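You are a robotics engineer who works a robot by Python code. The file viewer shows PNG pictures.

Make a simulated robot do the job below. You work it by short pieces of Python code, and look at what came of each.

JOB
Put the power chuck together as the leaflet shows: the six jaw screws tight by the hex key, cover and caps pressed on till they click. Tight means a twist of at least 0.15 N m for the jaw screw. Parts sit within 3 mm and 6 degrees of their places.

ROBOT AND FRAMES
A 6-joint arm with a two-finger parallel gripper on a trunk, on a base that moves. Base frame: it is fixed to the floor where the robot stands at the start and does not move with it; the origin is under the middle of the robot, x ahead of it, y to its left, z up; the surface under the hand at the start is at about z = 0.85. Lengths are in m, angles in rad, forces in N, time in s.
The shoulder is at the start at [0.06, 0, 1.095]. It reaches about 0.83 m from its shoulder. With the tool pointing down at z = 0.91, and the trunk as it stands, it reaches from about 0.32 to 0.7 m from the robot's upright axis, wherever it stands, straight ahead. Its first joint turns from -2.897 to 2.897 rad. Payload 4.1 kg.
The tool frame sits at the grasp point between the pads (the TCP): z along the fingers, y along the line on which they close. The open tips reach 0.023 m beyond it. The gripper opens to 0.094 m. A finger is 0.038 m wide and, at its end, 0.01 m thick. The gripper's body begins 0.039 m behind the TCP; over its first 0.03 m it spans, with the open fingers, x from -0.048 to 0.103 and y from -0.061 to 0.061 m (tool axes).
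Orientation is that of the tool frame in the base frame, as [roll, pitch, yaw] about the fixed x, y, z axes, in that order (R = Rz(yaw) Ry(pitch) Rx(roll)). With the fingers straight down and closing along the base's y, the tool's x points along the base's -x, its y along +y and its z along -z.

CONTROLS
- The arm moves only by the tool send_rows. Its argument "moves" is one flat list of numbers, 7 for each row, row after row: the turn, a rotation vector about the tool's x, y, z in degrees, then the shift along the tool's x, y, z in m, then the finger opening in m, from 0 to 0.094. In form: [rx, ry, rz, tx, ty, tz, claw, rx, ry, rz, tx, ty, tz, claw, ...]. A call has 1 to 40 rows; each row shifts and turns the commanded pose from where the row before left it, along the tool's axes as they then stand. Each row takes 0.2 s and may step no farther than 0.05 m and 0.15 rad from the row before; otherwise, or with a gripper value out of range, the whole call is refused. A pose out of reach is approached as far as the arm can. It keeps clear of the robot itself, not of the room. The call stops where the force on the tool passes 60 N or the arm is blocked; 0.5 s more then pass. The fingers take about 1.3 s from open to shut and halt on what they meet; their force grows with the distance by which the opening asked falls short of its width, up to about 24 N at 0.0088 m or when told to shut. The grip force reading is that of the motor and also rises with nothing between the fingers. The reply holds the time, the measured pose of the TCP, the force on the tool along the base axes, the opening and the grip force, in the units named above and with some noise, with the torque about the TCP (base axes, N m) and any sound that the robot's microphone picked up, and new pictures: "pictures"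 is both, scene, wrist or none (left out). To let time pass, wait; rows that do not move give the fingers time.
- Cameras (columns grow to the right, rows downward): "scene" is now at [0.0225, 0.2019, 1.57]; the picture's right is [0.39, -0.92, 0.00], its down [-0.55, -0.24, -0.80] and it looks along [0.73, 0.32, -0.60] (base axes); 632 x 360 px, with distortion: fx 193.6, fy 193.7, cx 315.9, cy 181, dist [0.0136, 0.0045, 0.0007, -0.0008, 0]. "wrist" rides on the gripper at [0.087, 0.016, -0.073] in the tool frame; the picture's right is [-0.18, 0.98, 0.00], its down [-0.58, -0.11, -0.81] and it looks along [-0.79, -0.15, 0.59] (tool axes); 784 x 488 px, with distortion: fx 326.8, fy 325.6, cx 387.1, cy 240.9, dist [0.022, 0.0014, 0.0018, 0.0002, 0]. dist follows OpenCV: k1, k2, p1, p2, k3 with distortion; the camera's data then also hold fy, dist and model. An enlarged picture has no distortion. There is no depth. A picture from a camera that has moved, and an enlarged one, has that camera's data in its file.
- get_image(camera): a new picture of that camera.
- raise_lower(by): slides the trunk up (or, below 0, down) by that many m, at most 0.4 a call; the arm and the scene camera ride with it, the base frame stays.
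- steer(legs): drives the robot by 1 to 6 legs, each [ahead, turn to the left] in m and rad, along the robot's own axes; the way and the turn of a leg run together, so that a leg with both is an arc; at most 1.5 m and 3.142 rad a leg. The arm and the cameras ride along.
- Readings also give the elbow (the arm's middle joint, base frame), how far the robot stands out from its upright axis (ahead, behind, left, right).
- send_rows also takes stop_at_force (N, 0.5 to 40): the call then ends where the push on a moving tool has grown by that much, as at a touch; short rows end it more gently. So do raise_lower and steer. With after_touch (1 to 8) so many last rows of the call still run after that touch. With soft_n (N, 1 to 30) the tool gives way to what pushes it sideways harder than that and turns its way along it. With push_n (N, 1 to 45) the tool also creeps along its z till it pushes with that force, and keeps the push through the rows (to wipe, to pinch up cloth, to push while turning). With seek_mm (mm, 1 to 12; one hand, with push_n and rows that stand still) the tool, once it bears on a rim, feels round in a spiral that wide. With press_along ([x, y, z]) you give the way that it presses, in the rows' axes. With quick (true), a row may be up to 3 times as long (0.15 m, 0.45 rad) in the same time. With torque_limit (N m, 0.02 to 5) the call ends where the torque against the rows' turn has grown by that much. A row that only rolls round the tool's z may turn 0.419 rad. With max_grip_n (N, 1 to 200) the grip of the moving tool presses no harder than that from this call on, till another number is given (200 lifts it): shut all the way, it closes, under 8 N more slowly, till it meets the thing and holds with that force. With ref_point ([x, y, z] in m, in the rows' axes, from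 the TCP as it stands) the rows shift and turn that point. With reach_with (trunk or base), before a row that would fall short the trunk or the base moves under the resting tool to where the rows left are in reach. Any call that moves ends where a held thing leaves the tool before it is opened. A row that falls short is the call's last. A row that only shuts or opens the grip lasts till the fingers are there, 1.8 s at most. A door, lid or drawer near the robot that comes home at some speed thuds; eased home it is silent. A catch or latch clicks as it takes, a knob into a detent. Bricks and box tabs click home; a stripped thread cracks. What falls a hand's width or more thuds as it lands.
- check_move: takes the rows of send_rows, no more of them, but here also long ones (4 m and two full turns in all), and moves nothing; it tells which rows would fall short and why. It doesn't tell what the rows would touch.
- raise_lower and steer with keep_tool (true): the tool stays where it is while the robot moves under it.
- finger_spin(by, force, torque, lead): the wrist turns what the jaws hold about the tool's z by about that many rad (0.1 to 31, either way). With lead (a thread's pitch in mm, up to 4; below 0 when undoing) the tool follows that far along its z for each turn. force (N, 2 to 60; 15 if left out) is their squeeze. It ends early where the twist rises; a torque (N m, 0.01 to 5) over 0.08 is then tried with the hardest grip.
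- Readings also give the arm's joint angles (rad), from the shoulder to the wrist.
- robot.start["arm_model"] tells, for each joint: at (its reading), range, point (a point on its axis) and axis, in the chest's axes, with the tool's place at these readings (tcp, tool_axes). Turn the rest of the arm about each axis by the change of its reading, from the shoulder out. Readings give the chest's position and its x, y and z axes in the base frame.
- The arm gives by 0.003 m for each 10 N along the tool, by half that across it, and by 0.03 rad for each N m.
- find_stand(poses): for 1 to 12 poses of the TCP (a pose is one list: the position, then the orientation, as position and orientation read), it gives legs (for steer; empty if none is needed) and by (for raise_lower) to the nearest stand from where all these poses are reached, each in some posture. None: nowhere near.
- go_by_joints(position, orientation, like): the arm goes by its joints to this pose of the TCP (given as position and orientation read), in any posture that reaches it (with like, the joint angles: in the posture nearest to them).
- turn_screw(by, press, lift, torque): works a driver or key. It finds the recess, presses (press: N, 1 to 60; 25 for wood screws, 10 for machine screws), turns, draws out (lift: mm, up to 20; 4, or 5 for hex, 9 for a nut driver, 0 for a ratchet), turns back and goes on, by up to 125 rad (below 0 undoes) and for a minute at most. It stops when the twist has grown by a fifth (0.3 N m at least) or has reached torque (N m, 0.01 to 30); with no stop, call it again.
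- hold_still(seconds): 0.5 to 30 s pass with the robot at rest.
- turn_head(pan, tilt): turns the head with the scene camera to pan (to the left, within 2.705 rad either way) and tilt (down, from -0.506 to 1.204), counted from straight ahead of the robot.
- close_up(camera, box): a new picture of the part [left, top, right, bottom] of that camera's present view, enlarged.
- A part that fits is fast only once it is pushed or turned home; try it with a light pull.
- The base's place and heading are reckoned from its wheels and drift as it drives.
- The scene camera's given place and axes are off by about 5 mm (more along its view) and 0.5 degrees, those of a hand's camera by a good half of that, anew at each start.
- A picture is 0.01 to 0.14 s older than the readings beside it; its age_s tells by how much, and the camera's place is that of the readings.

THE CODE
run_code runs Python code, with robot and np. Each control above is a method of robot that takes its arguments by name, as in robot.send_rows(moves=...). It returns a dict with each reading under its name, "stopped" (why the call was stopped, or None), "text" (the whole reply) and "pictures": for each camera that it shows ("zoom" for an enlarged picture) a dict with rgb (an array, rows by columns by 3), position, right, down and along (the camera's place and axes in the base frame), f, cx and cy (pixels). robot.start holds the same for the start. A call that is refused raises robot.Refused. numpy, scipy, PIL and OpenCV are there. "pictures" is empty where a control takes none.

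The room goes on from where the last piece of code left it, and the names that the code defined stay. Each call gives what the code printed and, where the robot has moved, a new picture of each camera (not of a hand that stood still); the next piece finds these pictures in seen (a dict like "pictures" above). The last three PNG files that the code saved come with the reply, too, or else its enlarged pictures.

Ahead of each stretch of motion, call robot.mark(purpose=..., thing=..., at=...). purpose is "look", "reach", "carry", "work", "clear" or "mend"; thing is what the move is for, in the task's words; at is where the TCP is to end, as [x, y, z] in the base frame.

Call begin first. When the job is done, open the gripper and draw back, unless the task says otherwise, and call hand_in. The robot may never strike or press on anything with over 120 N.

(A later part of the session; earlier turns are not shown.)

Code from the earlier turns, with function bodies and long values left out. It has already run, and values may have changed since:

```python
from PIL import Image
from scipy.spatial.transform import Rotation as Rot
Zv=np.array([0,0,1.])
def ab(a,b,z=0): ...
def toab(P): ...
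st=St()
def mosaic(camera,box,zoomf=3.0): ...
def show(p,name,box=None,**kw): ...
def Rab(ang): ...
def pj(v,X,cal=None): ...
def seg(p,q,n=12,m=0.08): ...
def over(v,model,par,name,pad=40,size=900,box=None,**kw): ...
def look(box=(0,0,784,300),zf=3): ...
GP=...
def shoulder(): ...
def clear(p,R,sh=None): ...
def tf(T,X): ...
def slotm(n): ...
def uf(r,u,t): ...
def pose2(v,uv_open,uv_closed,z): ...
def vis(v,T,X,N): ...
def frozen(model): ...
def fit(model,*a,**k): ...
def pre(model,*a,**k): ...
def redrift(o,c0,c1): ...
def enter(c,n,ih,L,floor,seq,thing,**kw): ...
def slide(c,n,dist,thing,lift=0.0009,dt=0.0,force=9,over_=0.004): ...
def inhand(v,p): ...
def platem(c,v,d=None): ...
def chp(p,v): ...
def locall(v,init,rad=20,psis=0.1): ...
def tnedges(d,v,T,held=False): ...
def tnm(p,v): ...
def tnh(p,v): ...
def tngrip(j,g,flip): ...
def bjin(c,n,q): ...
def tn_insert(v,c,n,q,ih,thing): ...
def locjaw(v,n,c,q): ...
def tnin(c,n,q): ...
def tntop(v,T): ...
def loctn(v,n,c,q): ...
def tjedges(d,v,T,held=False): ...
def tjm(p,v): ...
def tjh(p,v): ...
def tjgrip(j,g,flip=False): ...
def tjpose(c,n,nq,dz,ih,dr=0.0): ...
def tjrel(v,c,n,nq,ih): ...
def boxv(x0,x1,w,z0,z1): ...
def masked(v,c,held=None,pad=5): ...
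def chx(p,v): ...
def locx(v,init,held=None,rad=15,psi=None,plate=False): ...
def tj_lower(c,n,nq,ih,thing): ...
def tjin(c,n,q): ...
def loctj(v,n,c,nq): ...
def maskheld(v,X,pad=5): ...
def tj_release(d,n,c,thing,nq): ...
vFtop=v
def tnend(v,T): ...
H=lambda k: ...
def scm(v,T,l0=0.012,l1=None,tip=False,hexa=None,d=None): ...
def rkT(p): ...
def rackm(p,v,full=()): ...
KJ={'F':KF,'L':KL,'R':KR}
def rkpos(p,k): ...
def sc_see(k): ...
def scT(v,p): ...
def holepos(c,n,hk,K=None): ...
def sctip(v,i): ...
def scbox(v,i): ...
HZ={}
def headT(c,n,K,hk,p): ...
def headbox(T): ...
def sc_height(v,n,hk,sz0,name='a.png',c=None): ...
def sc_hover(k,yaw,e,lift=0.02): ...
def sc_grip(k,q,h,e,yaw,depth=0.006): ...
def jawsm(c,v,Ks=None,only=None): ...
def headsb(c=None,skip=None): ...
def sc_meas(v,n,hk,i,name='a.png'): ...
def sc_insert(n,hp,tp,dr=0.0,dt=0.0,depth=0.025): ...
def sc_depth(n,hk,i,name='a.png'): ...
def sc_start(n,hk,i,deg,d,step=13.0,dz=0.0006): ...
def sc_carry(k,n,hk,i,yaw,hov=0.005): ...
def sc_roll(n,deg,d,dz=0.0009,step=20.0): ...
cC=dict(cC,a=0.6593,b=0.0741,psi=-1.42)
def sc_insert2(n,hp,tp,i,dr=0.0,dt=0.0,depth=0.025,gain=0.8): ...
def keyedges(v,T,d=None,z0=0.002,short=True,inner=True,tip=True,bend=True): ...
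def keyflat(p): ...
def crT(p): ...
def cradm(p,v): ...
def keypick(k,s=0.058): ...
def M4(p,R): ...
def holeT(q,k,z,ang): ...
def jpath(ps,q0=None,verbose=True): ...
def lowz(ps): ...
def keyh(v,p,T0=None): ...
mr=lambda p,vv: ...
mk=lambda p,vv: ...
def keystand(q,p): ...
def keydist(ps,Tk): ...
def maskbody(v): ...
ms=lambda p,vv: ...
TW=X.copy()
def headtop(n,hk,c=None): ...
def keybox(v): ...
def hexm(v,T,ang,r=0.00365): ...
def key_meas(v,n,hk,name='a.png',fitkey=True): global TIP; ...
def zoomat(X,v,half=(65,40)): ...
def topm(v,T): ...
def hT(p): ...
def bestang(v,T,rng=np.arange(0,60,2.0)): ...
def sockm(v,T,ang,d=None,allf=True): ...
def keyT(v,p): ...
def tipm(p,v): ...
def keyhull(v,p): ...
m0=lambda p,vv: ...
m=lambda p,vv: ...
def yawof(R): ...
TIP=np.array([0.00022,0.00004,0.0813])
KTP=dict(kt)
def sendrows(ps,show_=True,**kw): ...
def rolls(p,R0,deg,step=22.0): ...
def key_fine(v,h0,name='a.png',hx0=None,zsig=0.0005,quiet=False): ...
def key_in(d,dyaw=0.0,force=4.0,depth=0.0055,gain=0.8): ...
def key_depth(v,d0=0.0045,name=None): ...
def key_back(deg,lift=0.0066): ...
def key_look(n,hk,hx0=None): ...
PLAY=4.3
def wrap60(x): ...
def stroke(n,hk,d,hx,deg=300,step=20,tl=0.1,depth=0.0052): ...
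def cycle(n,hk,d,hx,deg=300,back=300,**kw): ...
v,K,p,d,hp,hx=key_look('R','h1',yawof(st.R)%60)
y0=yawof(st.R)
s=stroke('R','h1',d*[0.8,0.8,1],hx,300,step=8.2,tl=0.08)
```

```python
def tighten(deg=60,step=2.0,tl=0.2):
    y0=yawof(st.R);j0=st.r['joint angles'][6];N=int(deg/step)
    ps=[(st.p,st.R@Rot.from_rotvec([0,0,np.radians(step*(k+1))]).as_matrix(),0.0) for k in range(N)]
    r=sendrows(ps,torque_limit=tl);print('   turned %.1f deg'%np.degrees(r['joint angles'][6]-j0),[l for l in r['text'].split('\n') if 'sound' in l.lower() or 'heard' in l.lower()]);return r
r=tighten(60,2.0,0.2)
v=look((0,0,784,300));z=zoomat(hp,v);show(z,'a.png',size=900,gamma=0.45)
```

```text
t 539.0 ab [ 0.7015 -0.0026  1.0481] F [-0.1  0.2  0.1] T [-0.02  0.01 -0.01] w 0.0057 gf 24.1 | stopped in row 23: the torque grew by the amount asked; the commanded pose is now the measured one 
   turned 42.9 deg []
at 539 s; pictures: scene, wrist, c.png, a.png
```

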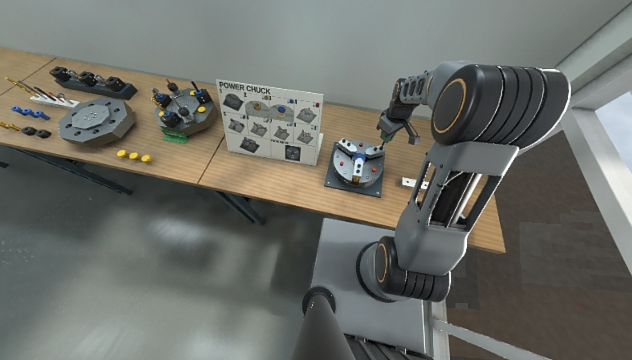

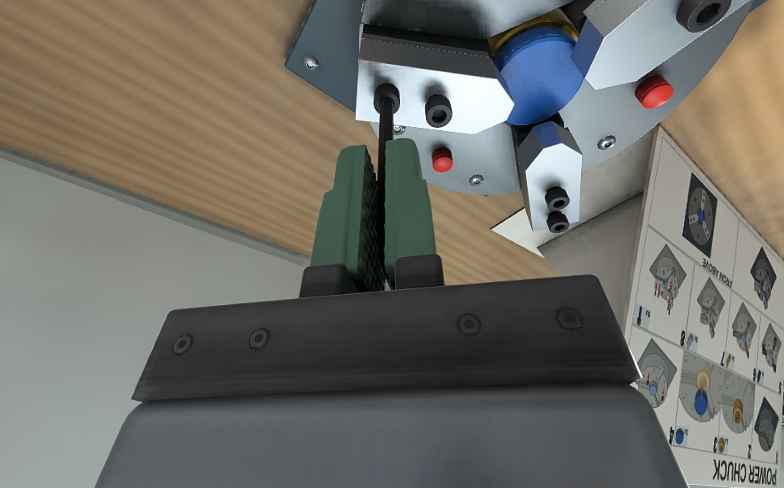

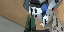

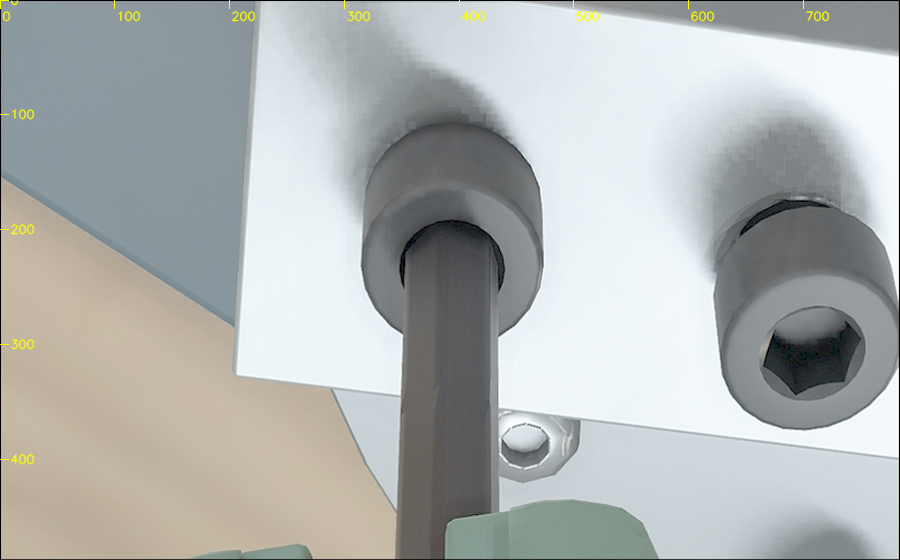

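```python
def twist(n=3):
    T=[st.r['torque'][2]]
    for _ in range(n):
        r=robot.hold_still(seconds=0.5);T.append(r['torque'][2]);st.r=r
    print('   twist',T,'mean %.3f'%np.mean(T));return float(np.mean(T))
r=tighten(18,2.0,0.32);twist(2)
Image.fromarray(np.zeros((8,8,3),np.uint8)).save('c.png')
```

```text
t 542.0 ab [ 0.7016 -0.0024  1.0481] F [ 0.6 -0.8 -0.1] T [-0.15 -0.03  0.27] w 0.0057 gf 23.6 |  
   turned 17.5 deg []
   twist [0.27, 0.25, 0.29] mean 0.270
at 543 s; pictures: scene, wrist, c.png
```

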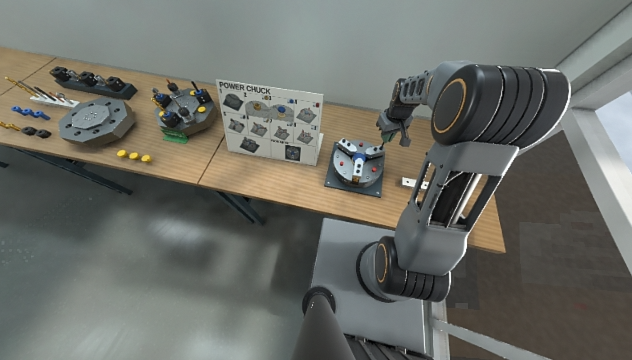

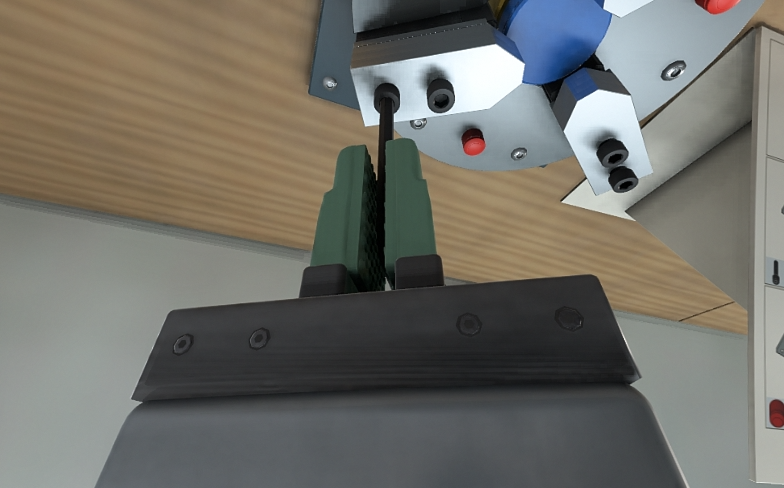

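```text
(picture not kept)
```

```python
import io,contextlib
def quiet(f,*a,**k):
    b=io.StringIO()
    with contextlib.redirect_stdout(b): o=f(*a,**k)
    return o,b.getvalue()
TIGHT={('R','h1'):0.27};HZ[('R','h1')]=dict(sr=-0.0003,st=0.0,sz=0.0);HX={};HP={}
def hexsee(v,n,hk,c=None,name='a.png'):
    h0=headT(c or cC,n,KJ[n],hk,HZ[(n,hk)])[:3,3];z=zoomat(h0,v);zm=maskheld(z,keyhull(z,KTP),3);x=toab(h0)
    m0=lambda p,vv:scm(vv,hT(p))+sockm(vv,hT(p),0)[:1]
    h=fit(m0,pre(m0,dict(a=x[0],b=x[1],z=x[2]),['a','b'],z,30),['a','b','z'],[zm],ks=(6,4,2),thr=0.8,prior={'z':(x[2],0.0005)},verbose=False)
    an,sc=bestang(zm,hT(h));m=lambda p,vv:scm(vv,hT(p))+sockm(vv,hT(p),p['hx'])
    h=fit(m,dict(h,hx=an),['hx'],[zm],ks=(3,2),thr=0.8,verbose=False);print(n,hk,'hex scan %.0f (%.2f/%.2f) fit %.1f'%(an,sc.max(),np.median(sc),h['hx']%60),toab(hT(h)[:3,3]))
    if name: over(z,m,h,name,size=500,gamma=0.45,pad=25)
    HX[(n,hk)]=h['hx']%60;HP[(n,hk)]=hT(h)[:3,3];return h
st.p,st.R=st.p,st.R
v=look((0,0,784,300));HZ[('R','h2')]['sz']=0.0042
(c2,K,p,T,d),txt=quiet(key_meas,v,'R','h1','b.png');print(txt)
h=hexsee(v,'R','h2',c2)
h=hexsee(v,'L','h2',c2,'c.png');h=hexsee(v,'L','h1',c2,None)
```

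```text
fit: a=0.65914(0.00003), b=0.07482(0.00007), z=0.91940(0.00009), psi=-1.45437(0.02579) | n,med px [(140, 0.37)]
fit: ro=0.10260(0.00005), kt=-0.00042(0.00009), kz=0.00028(0.00009), ky=-1.10871(0.09564) | n,med px [(60, 0.31)]
fit: sr=-0.00031(0.00006), st=-0.00032(0.00025), sz=-0.00003(0.00043) | n,med px [(26, 0.39)]
head r -0.31 t -0.32 gap -0.03 | tip - head: r 0.27 t 0.26 z -4.76 mm | jaw ro 102.60

R h2 hex scan 24 (0.72/0.28) fit 23.3 [0.6891 0.0211 0.9756]
L h2 hex scan 38 (1.26/0.72) fit 37.6 [0.6909 0.1267 0.9758]
L h1 hex scan 54 (1.27/0.79) fit 54.5 [0.705  0.1499 0.9755]
at 543 s; pictures: b.png, a.png, c.png
```

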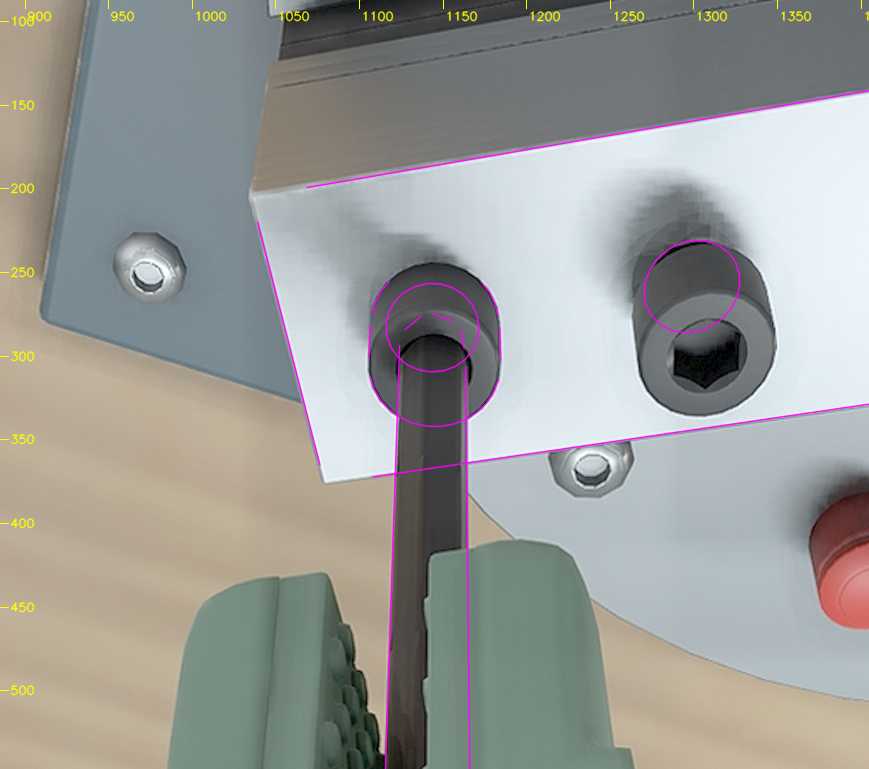

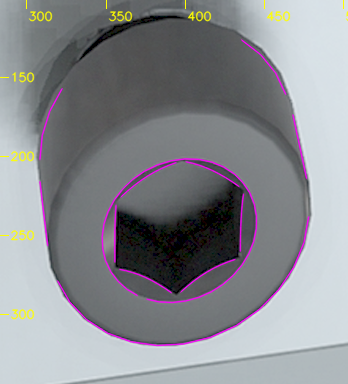

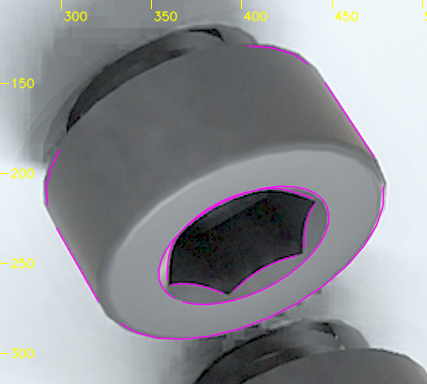

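```python
def j7c(p):
    w=toab(p)-toab(shoulder());hd=np.degrees(np.arctan2(w[1],w[0]));return 180.0+hd   # j7(deg) ~ c - yaw
def curyaw():
    c=j7c(st.p);y=c-np.degrees(st.r['joint angles'][6]);return y+((yawof(st.R)-y+180)%360-180)
print('check',j7c(st.p)-np.degrees(st.r['joint angles'][6]),yawof(st.R))
def key_goto(n,hk,ymax=None,hov=0.003,far=False):
    hp=HP[(n,hk)];c=j7c(hp);ymax=min(ymax or 999,c+166);Y0=ymax-((ymax-HX[(n,hk)])%60);y=curyaw()+PLAY+1.0
    tg=hp+Zv*hov-Rab(Y0)@TIP;p0=st.p.copy();zt=max(tg[2]+(0.007 if far else 0.0015),p0[2]+0.008)
    ps=[(p0+Zv*0.001,Rab(y),0.0),(np.r_[p0[:2],p0[2]+0.0075],Rab(y),0.0)]
    L=np.linalg.norm((tg-p0)[:2]);dyaw=Y0-y;N=max(3,int(np.ceil(L/0.03))+2);dy=np.clip(dyaw,-8.2*N,8.2*N)
    s=np.cumsum([0.5]+[1]*(N-2)+[0.5]);s=s/s[-1];zz=[zt]*(N-1)+[tg[2]];ss=np.r_[0,s[:-1]*1/s[-2]][:N] if zt>p0[2]+0.0085 else np.r_[s[:-1]/s[-2],1]
    for k in range(N): ps.append((np.r_[p0[:2]+(tg-p0)[:2]*(ss[k] if k<N-1 else 1),zz[k]],Rab(y+dy*(k+1)/N),0.0))
    if abs(dyaw-dy)>0.01: ps+=rolls(tg,ps[-1][1],-(dyaw-dy),23)
    C=np.array([clear(p,Q) for p,Q,g in ps]).min(0);print('yaw %.1f -> %.1f'%(y,Y0),'clearance',C.round(3),'tip',np.array([toab(p+Q@TIP) for p,Q,g in ps[:N+2]]).round(4).tolist());assert C.min()>0.012
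    return ps,tg
def key_look(n,hk,hx0=None):
    v=look((0,0,784,300));(c2,K,p,T,d),t1=quiet(key_meas,v,n,hk,'b.png');(d2,hp,hx),t2=quiet(key_fine,v,T[:3,3],hx0=hx0,quiet=True)
    print('   ',t1.strip().split('\n')[-1]);print('   ',t2.strip())
    return v,K,p,d2,hp,hx
ps,tg=key_goto('R','h2')
```

```text
check 208.49155766370902 208.6289931060957
yaw 213.9 -> 323.3 clearance [0.233 0.208 0.184 0.261] tip [[0.7008, -0.0022, 0.9676], [0.7008, -0.0022, 0.9741], [0.7009, -0.0023, 0.9801], [0.6968, 0.0055, 0.9801], [0.6888, 0.0211, 0.9786]]
at 543 s; pictures: none, as the robot has not moved
```

```python
robot.mark(purpose='carry',thing='hex key',at=[float(x) for x in tg])
r=sendrows(ps);print(r['joint angles'])
KJ['R']=dict(K,ky=-0.85,kt=-0.0002,kz=0.0003);HZ[('R','h2')]=dict(sr=-0.0002,st=0.0,sz=0.0040)
v,K,p,d,hp,hx=key_look('R','h2',HX[('R','h2')])
```

```text
t 545.5 ab [0.6894 0.022  1.0612] F [-0.2  0.3 -0.2] T [-0.04 -0.01  0.01] w 0.0054 gf 23.4 |  
[-0.101, 0.415, 0.0, 1.857, 0.0, 0.871, -2.384]
    head r -0.17 t -0.15 gap 4.31 | tip - head: r -0.60 t 0.37 z 3.36 mm | jaw ro 102.33
    tip-head [0.28 0.58 3.22] key yaw 323.1 (23.1) hex scan 24 (0.73/0.35) fit 23.7 head [0.689  0.0212 0.9758]
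at 545 s; pictures: scene, wrist, c.png, b.png, a.png
```

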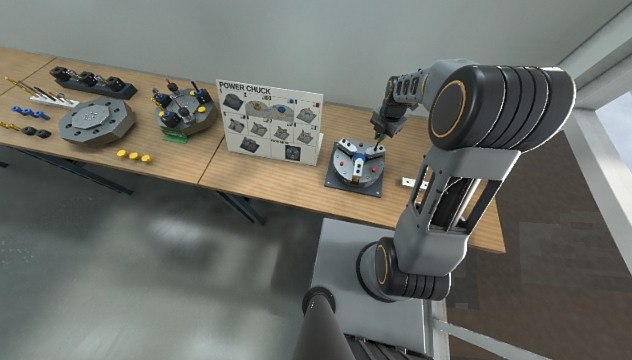

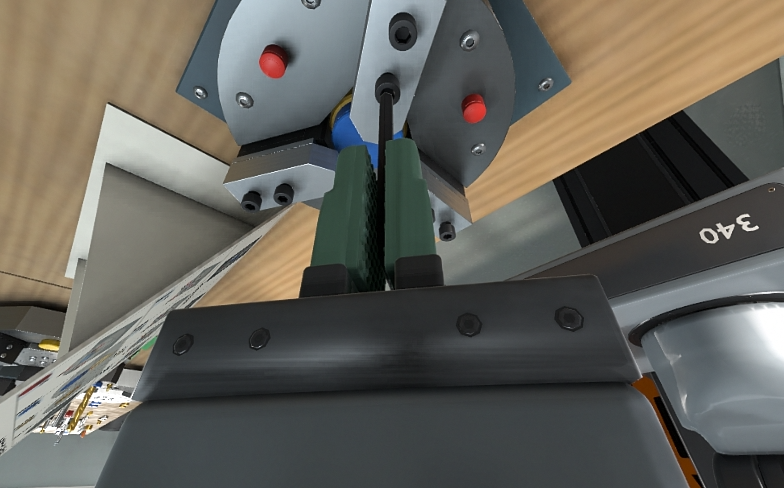

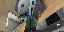

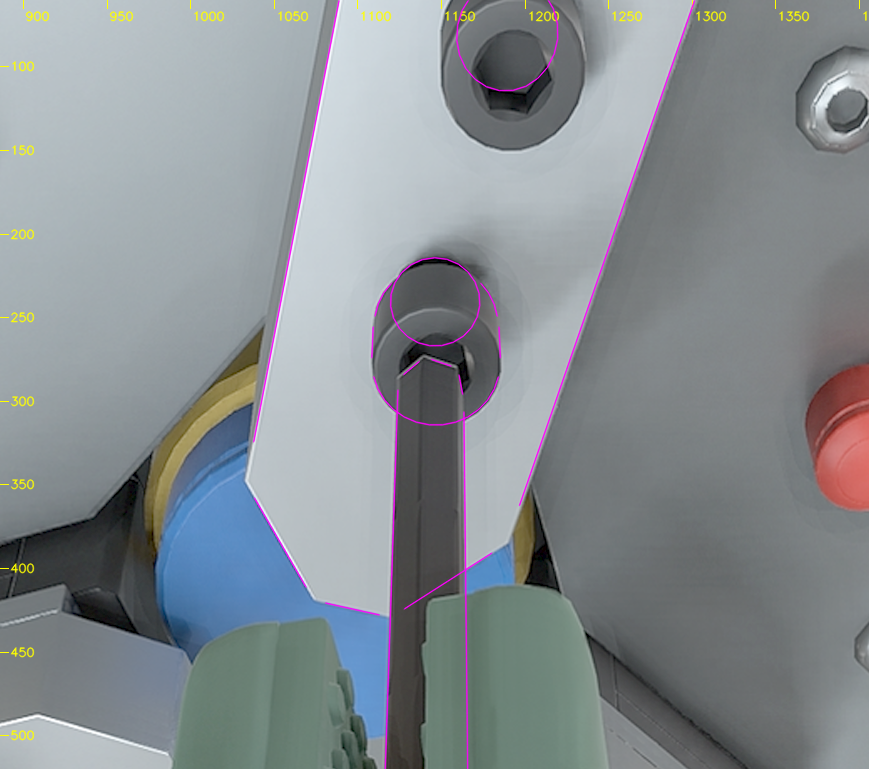

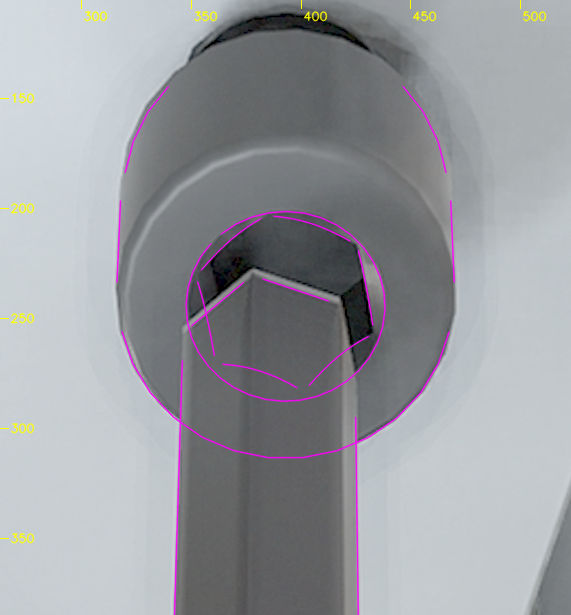

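```python
def refit_tip(v,hp):
    global TIP
    k=fit(tipm,KTP,['tx','ty'],[zoomat(hp,v)],ks=(4,3,2),thr=0.8,verbose=False)
    if abs(k['tx']-KTP['tx'])<0.0006: KTP.update(tx=k['tx'],ty=k['ty']);TIP=np.array([k['tx'],k['ty'],KTP['tz']]);TW[:3,3]=TIP
    return k
def finish(n,hk):
    for _ in range(4):
        room=np.degrees(2.97-st.r['joint angles'][6])
        if room<12: print('   no room to turn');return 'room'
        r=tighten(min(15,room-2) if _==0 else 10,2.5,0.32);T=twist(1) if not r['stopped'] else 0.32
        if T>=0.235: TIGHT[(n,hk)]=T;HZ[(n,hk)]['sz']=0.0;return 'tight'
        if T<0.15: print('   twist low');return 'low'
    return 'low'
def drive(n,hk,d,hx,ymin=None,span=300,maxs=6):
    robot.mark(purpose='work',thing='jaw screw, by the hex key',at=[float(x) for x in st.p-Zv*0.006]);c=j7c(st.p);ymin=ymin or c-160
    for it in range(maxs):
        g=HZ[(n,hk)]['sz'];dy=wrap60(hx-yawof(st.R));deg=curyaw()+dy-ymin-PLAY;near=g-deg*0.00125/360<0.0004
        print('stroke %d: gap %.2f deg %.0f %s'%(it,g*1e3,deg,'slow' if near else ''));j0=st.r['joint angles'][6]
        s=stroke(n,hk,d*[0.85,0.85,1],hx,deg,step=13 if near else 21,tl=0.2 if near else 0.1)
        if s=='out': return s
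        turned=np.degrees(st.r['joint angles'][6]-j0)+dy-PLAY;HZ[(n,hk)]['sz']=g-turned*0.00125/360;print('   turned %.0f'%turned)
        if s=='stop':
            if not near: return 'early stop'
            s=finish(n,hk)
            if s!='room': return s
        T=st.r['torque'][2]
        if s=='ok' and T>0.2:
            if twist(1)>=0.235: TIGHT[(n,hk)]=T;HZ[(n,hk)]['sz']=0.0;return 'tight'
        need=(HZ[(n,hk)]['sz']+0.0004)/0.00125*360+70;back=int(min(span,max(120,60*np.ceil(need/60))))
        key_back(back,lift=0.0064);v,K,p,d,hp,hx=key_look(n,hk,yawof(st.R)%60)
        HZ[(n,hk)].update(sr=0.5*(p['sr']+HZ[(n,hk)]['sr']),st=0.5*(p['st']+HZ[(n,hk)]['st']))
        if np.hypot(d[0],d[1])>0.001 or abs(wrap60(hx-yawof(st.R)))>4: return 'check'
    return 'more'
print(refit_tip(v,hp));v,K,p,d,hp,hx=key_look('R','h2',HX[('R','h2')])
HZ[('R','h2')]['sz']=0.0041
print(drive('R','h2',d,hx),TIGHT)
```

```text
{'tx': np.float64(0.0002806580360009748), 'ty': np.float64(-9.19586908155249e-06), 'tz': 0.0813}
    head r -0.17 t -0.15 gap 4.30 | tip - head: r -0.57 t 0.44 z 3.35 mm | jaw ro 102.33
    tip-head [0.46 0.39 3.24] key yaw 323.1 (23.1) hex scan 24 (0.71/0.36) fit 23.7 head [0.689  0.0214 0.9759]
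stroke 0: gap 4.10 deg 293 
t 546.7 ab [0.6887 0.0212 1.0528] F [0.6 0.7 1. ] T [ 0.02  0.   -0.03] w 0.0054 gf 24.0 |  
   depth by readings 4.4
t 550.4 ab [0.6893 0.0214 1.0519] F [-0.2 -1.1  1.5] T [-0.08  0.02  0.02] w 0.0057 gf 24.4 |  
   j7 2.796
   turned 293
t 554.3 ab [0.6888 0.0214 1.0577] F [ 0.3 -0.  -0.4] T [-0.   -0.01  0.02] w 0.0057 gf 24.4 |  
    head r -0.06 t -0.14 gap 3.31 | tip - head: r 0.00 t -0.05 z 1.50 mm | jaw ro 102.19
    tip-head [ 0.25 -0.35  1.39] key yaw 330.9 (30.9) hex scan 32 (0.44/0.23) fit 31.4 head [0.6892 0.0216 0.9749]
stroke 1: gap 3.08 deg 300 
t 555.6 ab [0.6888 0.0211 1.0525] F [ 0.4 -0.4  0. ] T [-0.05  0.03  0.02] w 0.0057 gf 24.0 |  
   depth by readings 3.7
t 559.2 ab [0.6894 0.0212 1.0518] F [ 0.5 -0.3 -2.6] T [-0.1  -0.07 -0.02] w 0.0057 gf 23.9 |  
   j7 2.784
   turned 300
t 562.9 ab [0.689  0.022  1.0577] F [ 0.2  0.8 -1.1] T [-0.    0.01 -0.02] w 0.0057 gf 23.6 |  
    head r -0.13 t -0.14 gap 2.28 | tip - head: r -0.73 t -0.14 z 2.28 mm | jaw ro 102.32
    tip-head [-0.32  0.3   2.25] key yaw 331.1 (31.1) hex scan 32 (0.72/0.37) fit 31.2 head [0.6893 0.0212 0.9742]
stroke 2: gap 2.04 deg 300 
t 564.4 ab [0.6895 0.0215 1.0516] F [-0.7 -0.3  0.6] T [-0.06 -0.01 -0.01] w 0.0057 gf 24.1 |  
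   depth by readings 3.9
t 568.0 ab [0.6888 0.021  1.0511] F [ 1.9 -2.  -3.2] T [-0.1  -0.13 -0.01] w 0.0057 gf 23.5 |  
   j7 2.791
   turned 300
t 572.0 ab [0.6879 0.0218 1.0572] F [ 0.7 -0.1 -0.4] T [-0.04 -0.02  0.  ] w 0.0057 gf 24.0 |  
    head r -0.38 t -0.13 gap 1.59 | tip - head: r -0.43 t -0.38 z 1.99 mm | jaw ro 102.82
    tip-head [-0.39 -0.1   2.08] key yaw 330.7 (30.7) hex scan 32 (0.59/0.32) fit 30.8 head [0.6892 0.021  0.9732]
stroke 3: gap 1.00 deg 300 slow
t 573.2 ab [0.6885 0.0213 1.0503] F [ 0.3 -0.7 -0.8] T [ 0.01 -0.03  0.02] w 0.0057 gf 23.8 |  
   depth by readings 4.1
t 578.8 ab [0.6894 0.0215 1.0496] F [-0.9  0.3 -3.3] T [-0.02  0.04  0.01] w 0.0057 gf 24.3 |  
   j7 2.791
   turned 300
t 581.4 ab [0.6888 0.0217 1.0563] F [ 1.4  0.4 -0.6] T [-0.02 -0.02  0.  ] w 0.0057 gf 23.7 |  
    head r -0.42 t -0.09 gap 0.13 | tip - head: r -0.92 t -0.38 z 3.22 mm | jaw ro 102.62
    tip-head [-0.81  0.66  3.01] key yaw 210.9 (30.9) hex scan 30 (0.70/0.38) fit 30.9 head [0.6892 0.0208 0.9717]
check {('R', 'h1'): 0.27}
at 581 s; pictures: scene, wrist, c.png, b.png, a.png
```

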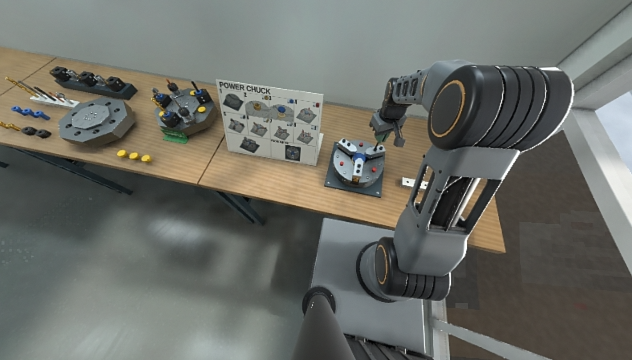

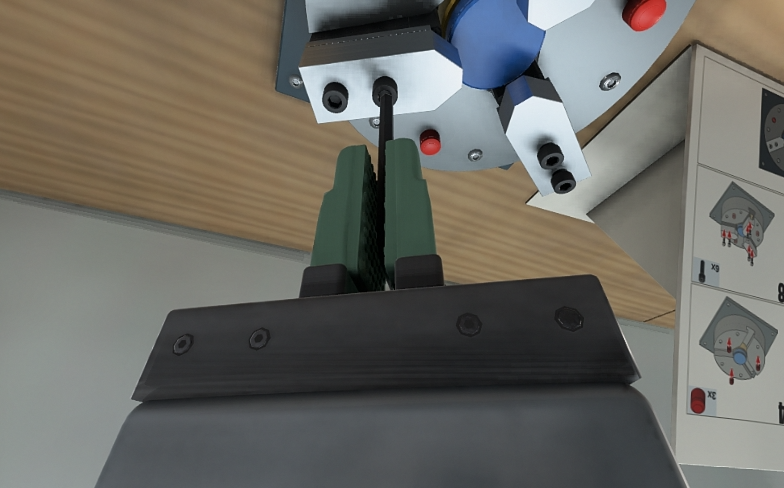

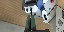

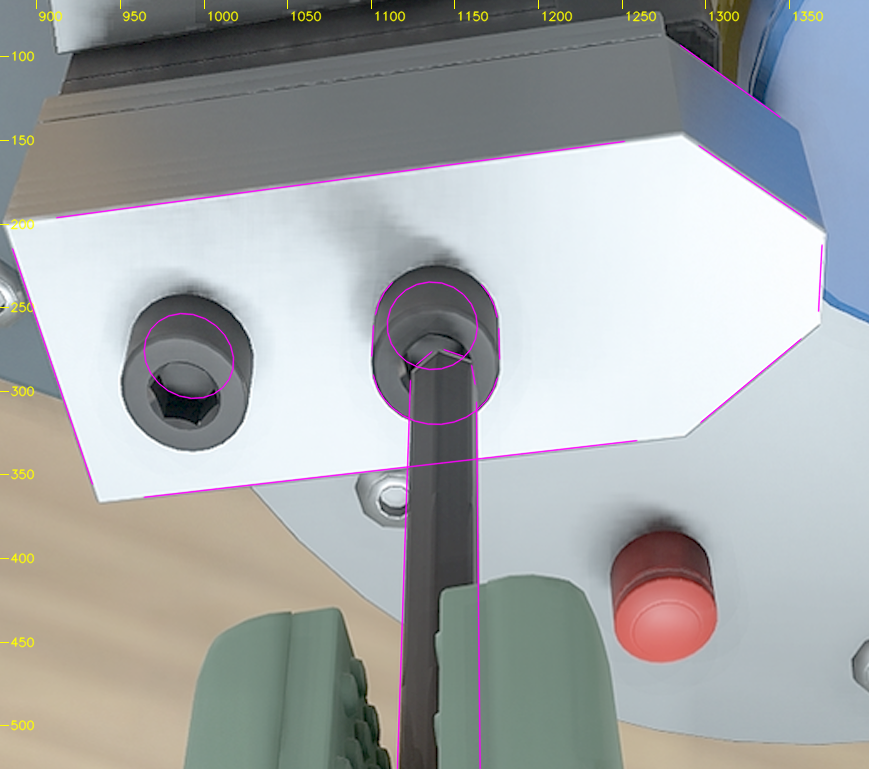

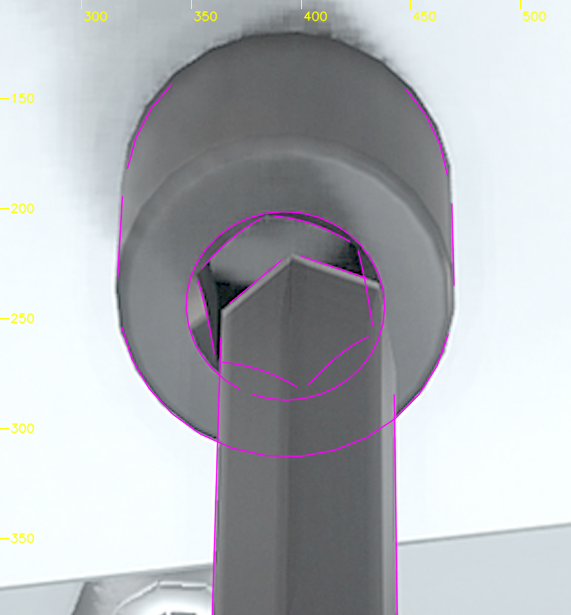

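```python
def stroke(n,hk,d,hx,deg=300,step=20,tl=0.1,depth=0.0052):
    dy=wrap60(hx-yawof(st.R));e=np.hypot(d[0],d[1]);assert abs(dy)<6 and e<0.002,(dy,d)
    z0=st.p[2]-d[2];r=key_in(d,dy,depth=depth,gain=0.75 if e<0.0005 else 1.0)
    if r['stopped'] and z0-st.mp[2]<0.0028: print('NOT IN');return 'out'
    if r['stopped']: st.R=Rab(yawof(st.R))
    r=sendrows(rolls(st.p,st.R,deg+PLAY,step),torque_limit=tl)
    return 'stop' if r['stopped'] else 'ok'
print(drive('R','h2',d,hx),TIGHT)
v=look((0,0,784,300));(c2,K,p,T,d),txt=quiet(key_meas,v,'R','h2','b.png');print(txt)
```

```text
stroke 0: gap -0.04 deg 173 slow
Traceback (most recent call last):
  File "code197", line 8, in <module>
    print(drive('R','h2',d,hx),TIGHT)
          ~~~~~^^^^^^^^^^^^^^^
  File "code196", line 19, in drive
    s=stroke(n,hk,d*[0.85,0.85,1],hx,deg,step=13 if near else 21,tl=0.2 if near else 0.1)
  File "code197", line 2, in stroke
    dy=wrap60(hx-yawof(st.R));e=np.hypot(d[0],d[1]);assert abs(dy)<6 and e<0.002,(dy,d)
                                                           ^^^^^^^^^^^^^^^^^^^^^
AssertionError: (np.float64(-7.189828179862957), array([0.0002, 0.0005, 0.0032]))
at 581 s; pictures: none, as the robot has not moved
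```

```python
v,K,p,d,hp,hx=key_look('R','h2',yawof(st.R)%60)
print(drive('R','h2',d,hx),TIGHT)
v=look((0,0,784,300));(c2,K,p,T,d),txt=quiet(key_meas,v,'R','h2','b.png');print(txt)
```

```text
head r -0.42 t -0.09 gap 0.12 | tip - head: r -0.93 t -0.38 z 3.21 mm | jaw ro 102.61
    tip-head [-0.81  0.65  3.02] key yaw 210.9 (30.9) hex scan 30 (0.69/0.37) fit 31.1 head [0.6892 0.0209 0.9718]
stroke 0: gap -0.04 deg 180 slow
t 582.5 ab [0.6896 0.0207 1.0529] F [-0.  -0.1  0. ] T [0.04 0.01 0.  ] w 0.0057 gf 23.8 | stopped in row 3: the force on the tool changed by as much as was asked; the commanded pose now lies on the ro 
   depth by readings 0.2
NOT IN
out {('R', 'h1'): 0.27}
fit: a=0.65913(0.00004), b=0.07456(0.00007), z=0.91965(0.00009), psi=-1.42968(0.03018) | n,med px [(140, 0.4)]
fit: ro=0.10258(0.00006), kt=-0.00047(0.00008), kz=0.00024(0.00009), ky=-1.18775(0.08743) | n,med px [(62, 0.22)]
fit: sr=-0.00039(0.00005), st=-0.00009(0.00024), sz=0.00015(0.00044) | n,med px [(27, 0.32)]
head r -0.39 t -0.09 gap 0.15 | tip - head: r 0.31 t 0.27 z -0.13 mm | jaw ro 102.58
at 582 s; pictures: scene, wrist, a.png, c.png, b.png
```

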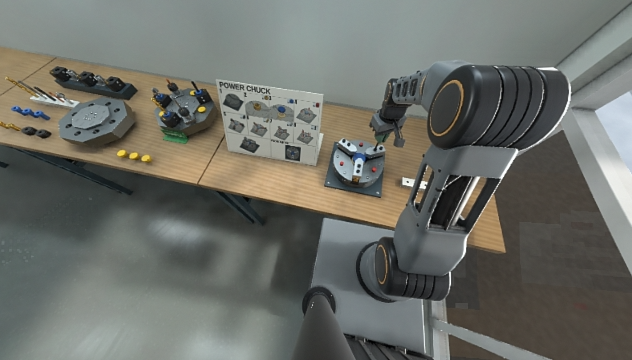

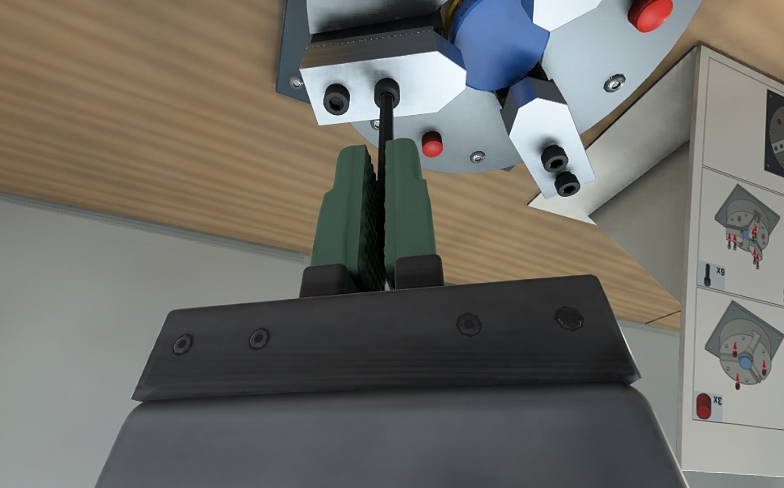

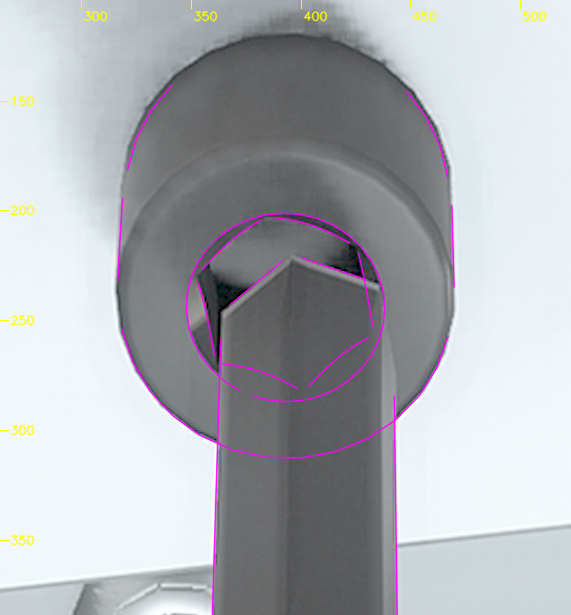

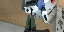

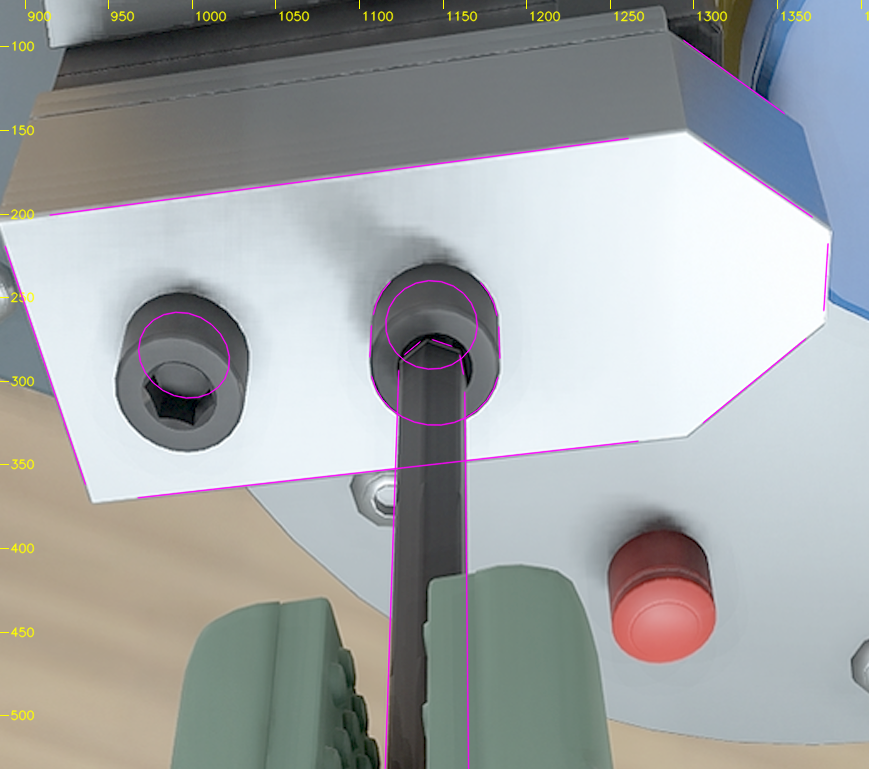

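```python
print(refit_tip(v,T[:3,3]))
v,K,p,d,hp,hx=key_look('R','h2',yawof(st.R)%60)
```

```text
{'tx': np.float64(7.308624202538806e-05), 'ty': np.float64(5.689931813340709e-05), 'tz': 0.0813}
    head r -0.38 t -0.09 gap 0.14 | tip - head: r 0.24 t 0.49 z -0.14 mm | jaw ro 102.56
    tip-head [ 0.41 -0.06 -0.38] key yaw 210.9 (30.9) hex scan 32 (0.37/0.24) fit 30.9 head [0.6889 0.0208 0.972 ]
at 582 s; pictures: c.png, b.png, a.png
```

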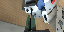

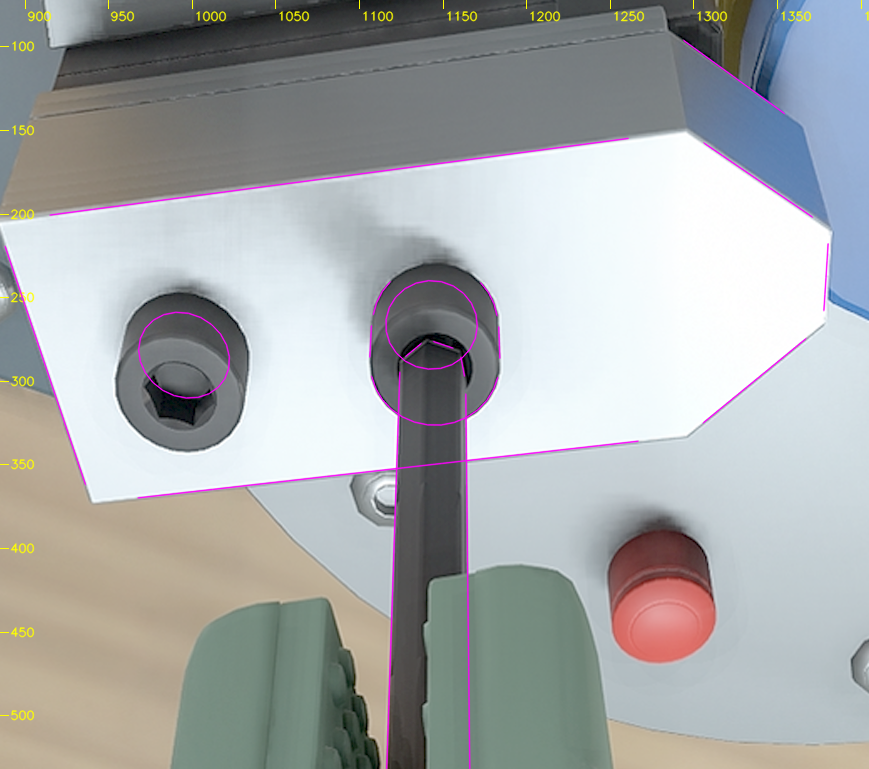

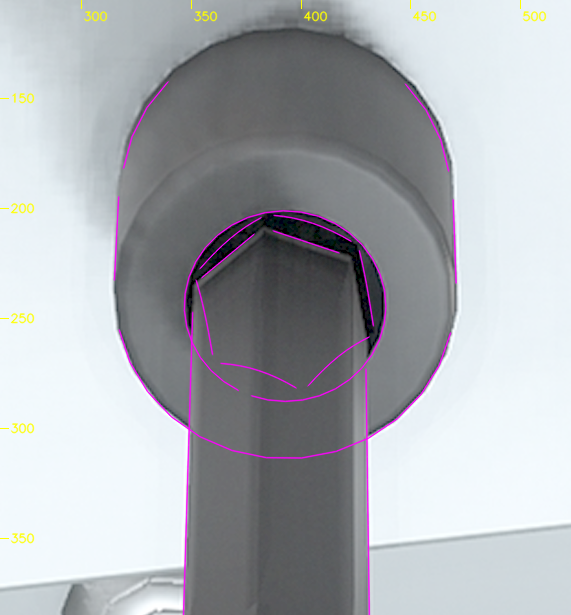

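```python
KTP.update(tx=0.0002,ty=0.00004);TIP=np.array([0.0002,0.00004,0.0813]);TW[:3,3]=TIP
d=ab(0.00048,-0.00005,-0.0001)
print(drive('R','h2',d,hx),TIGHT)
v=look((0,0,784,300));(c2,K,p,T,d),txt=quiet(key_meas,v,'R','h2','b.png');print(txt)
```

```text
stroke 0: gap -0.04 deg 180 slow
t 583.8 ab [0.6896 0.0211 1.0484] F [-0.  -1.7  0.7] T [-0.03 -0.05  0.02] w 0.0057 gf 24.2 |  
   depth by readings 4.6
t 586.3 ab [0.6893 0.0213 1.0482] F [ 0.8 -0.   0.5] T [-0.04 -0.02  0.02] w 0.0056 gf 23.8 | stopped in row 10: the torque grew by the amount asked; the commanded pose is now the measured one 
   turned 100
t 588.8 ab [0.6889 0.0206 1.0482] F [-0.2  0.2  0.3] T [0.01 0.09 0.15] w 0.0058 gf 23.9 | stopped in row 6: the torque grew by the amount asked; the commanded pose is now the measured one 
   turned 12.7 deg []
tight {('R', 'h1'): 0.27, ('R', 'h2'): 0.32}
fit: a=0.65928(0.00007), b=0.07436(0.00013), z=0.91881(0.00018), psi=-1.41983(0.05018) | n,med px [(97, 0.23)]
fit: ro=0.10208(0.00006), kt=0.00015(0.00011), kz=0.00031(0.00010), ky=-0.92252(0.11820) | n,med px [(41, 0.51)]
fit: sr=-0.00020(0.00021), st=-0.00008(0.00014), sz=0.00019(0.00045) | n,med px [(26, 0.4)]
head r -0.20 t -0.08 gap 0.19 | tip - head: r -0.09 t -0.12 z -4.20 mm | jaw ro 102.08
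at 589 s; pictures: scene, wrist, c.png, b.png
```

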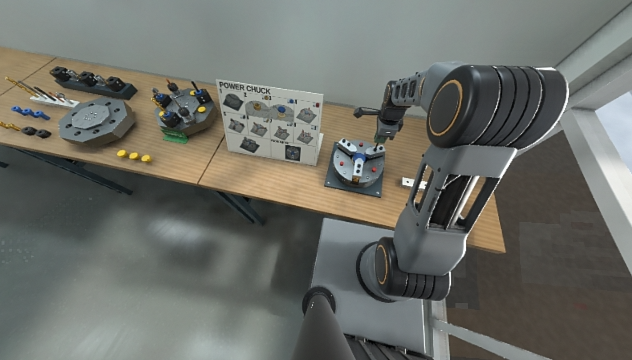

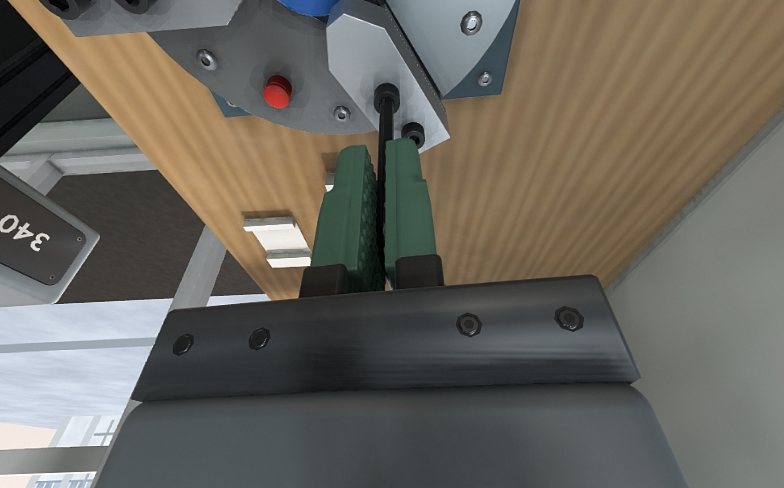

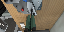

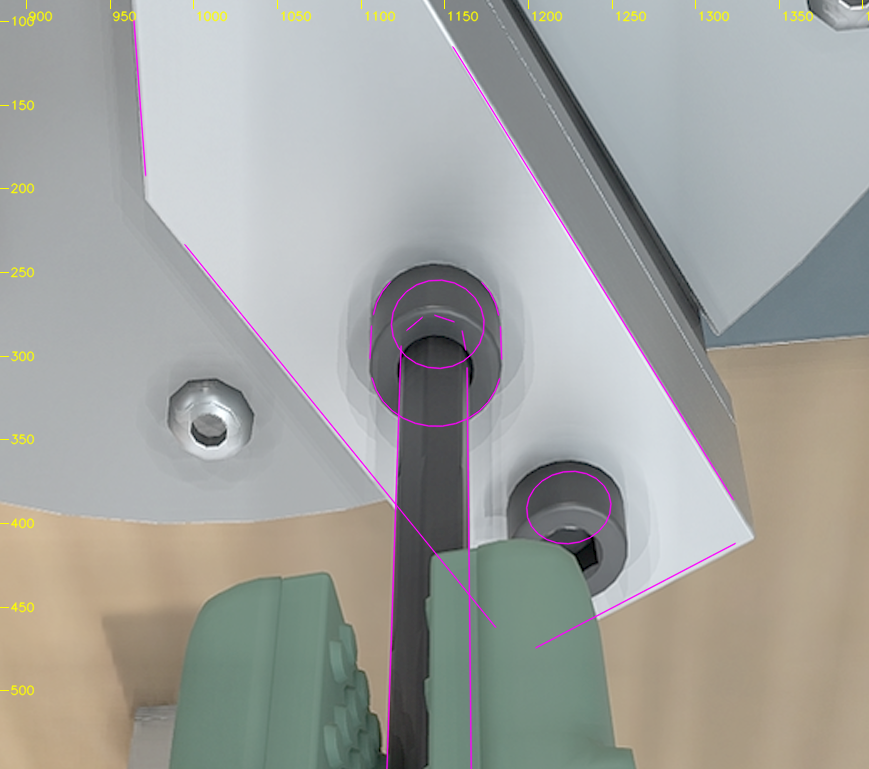

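```python
print(GP[:,0].max(),np.hypot(GP[:,0],GP[:,1]).max(),GP[np.hypot(GP[:,0],GP[:,1])>0.09].round(3).tolist()[:12])
for key in (('L','h2'),('L','h1')):
    hp=HP[key];print(key,j7c(hp),[(y,int(clear(hp+Zv*dz-Rab(y)@TIP,Rab(y))[2]*1e3)) for y in range(0,160,15) for dz in(-0.008,)])
s=mosaic('scene',(290,75,400,175),6)
sh=np.array([-0.0035,0.0045])
def lf(a,b,z): return ab(a+sh[0],b+sh[1],z)
L=[seg(lf(0.64,0.248,0.853),lf(0.794,0.248,1.115),20,0),seg(lf(0.794,0.248,1.115),lf(0.794,0.4,1.115),20,0),seg(lf(0.64,0.248,0.853),lf(0.64,0.4,0.853),20,0)]
show(s,'a.png',size=900,gamma=0.8,lines=[pj(s,x) for x in L])
show(vFtop,'b.png',size=1100,gamma=0.8,lines=[pj(vFtop,x) for x in L[:1]])
```

```text
0.108 0.11516944039110374 [[0.108, -0.005, -0.11], [0.108, -0.005, -0.08], [0.108, -0.005, -0.05], [0.108, 0.017, -0.11], [0.108, 0.017, -0.08], [0.108, 0.017, -0.05], [0.108, 0.04, -0.11], [0.108, 0.04, -0.08], [0.108, 0.04, -0.05]]
('L', 'h2') 199.51240475899957 [(0, 86), (15, 88), (30, 63), (45, 45), (60, 42), (75, 36), (90, 48), (105, 71), (120, 86), (135, 90), (150, 95)]
('L', 'h1') 201.53278338883425 [(0, 60), (15, 64), (30, 41), (45, 19), (60, 16), (75, 12), (90, 34), (105, 54), (120, 61), (135, 65), (150, 68)]
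at 589 s; pictures: a.png, b.png
```

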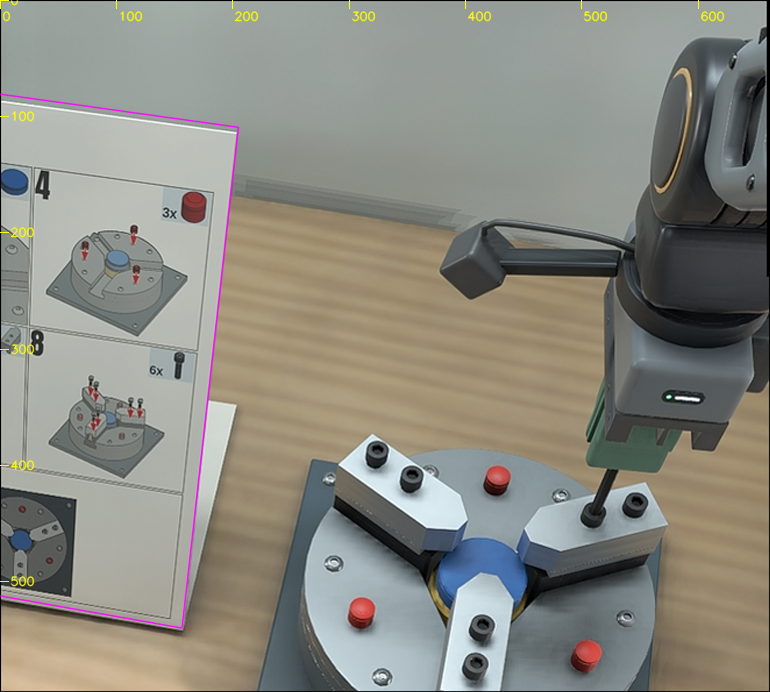

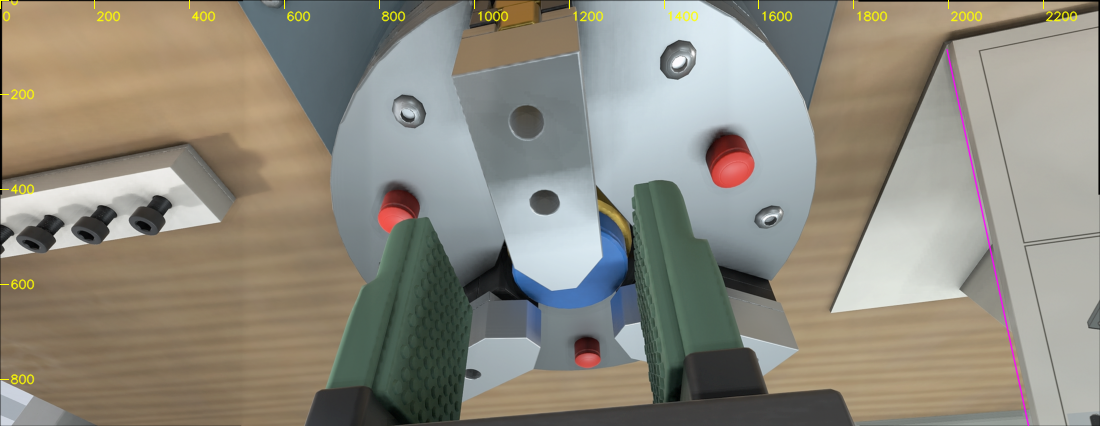

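```python
HZ[('R','h2')]=dict(sr=-0.0003,st=-0.0001,sz=0.0)
ps,tg=key_goto('L','h2',far=True)
robot.mark(purpose='carry',thing='hex key',at=[float(x) for x in tg])
r=sendrows(ps);print(r['joint angles'])
v,K,p,d,hp,hx=key_look('L','h2',HX[('L','h2')])
```

```text
yaw 99.5 -> 337.6 clearance [0.156 0.12  0.09  0.247] tip [[0.6889, 0.0213, 0.9678], [0.6889, 0.0213, 0.9743], [0.6889, 0.0213, 0.9858], [0.689, 0.033, 0.9858], [0.6894, 0.0565, 0.9858], [0.6898, 0.08, 0.9858], [0.6902, 0.1035, 0.9858], [0.6906, 0.127, 0.9788]]
t 592.9 ab [0.6913 0.127  1.0605] F [-0.7  0.7  0.5] T [ 0.02 -0.02  0.03] w 0.0057 gf 24.2 |  
[-0.33, 0.487, 0.0, 1.745, -0.005, 0.916, -2.405]
    head r -0.32 t -0.35 gap 3.80 | tip - head: r -0.35 t 0.25 z 2.55 mm | jaw ro 102.77
    tip-head [-0.08 -0.42  2.67] key yaw 337.6 (37.6) hex scan 38 (0.45/0.26) fit 38.1 head [0.691  0.1268 0.976 ]
at 593 s; pictures: scene, wrist, c.png, b.png, a.png
```

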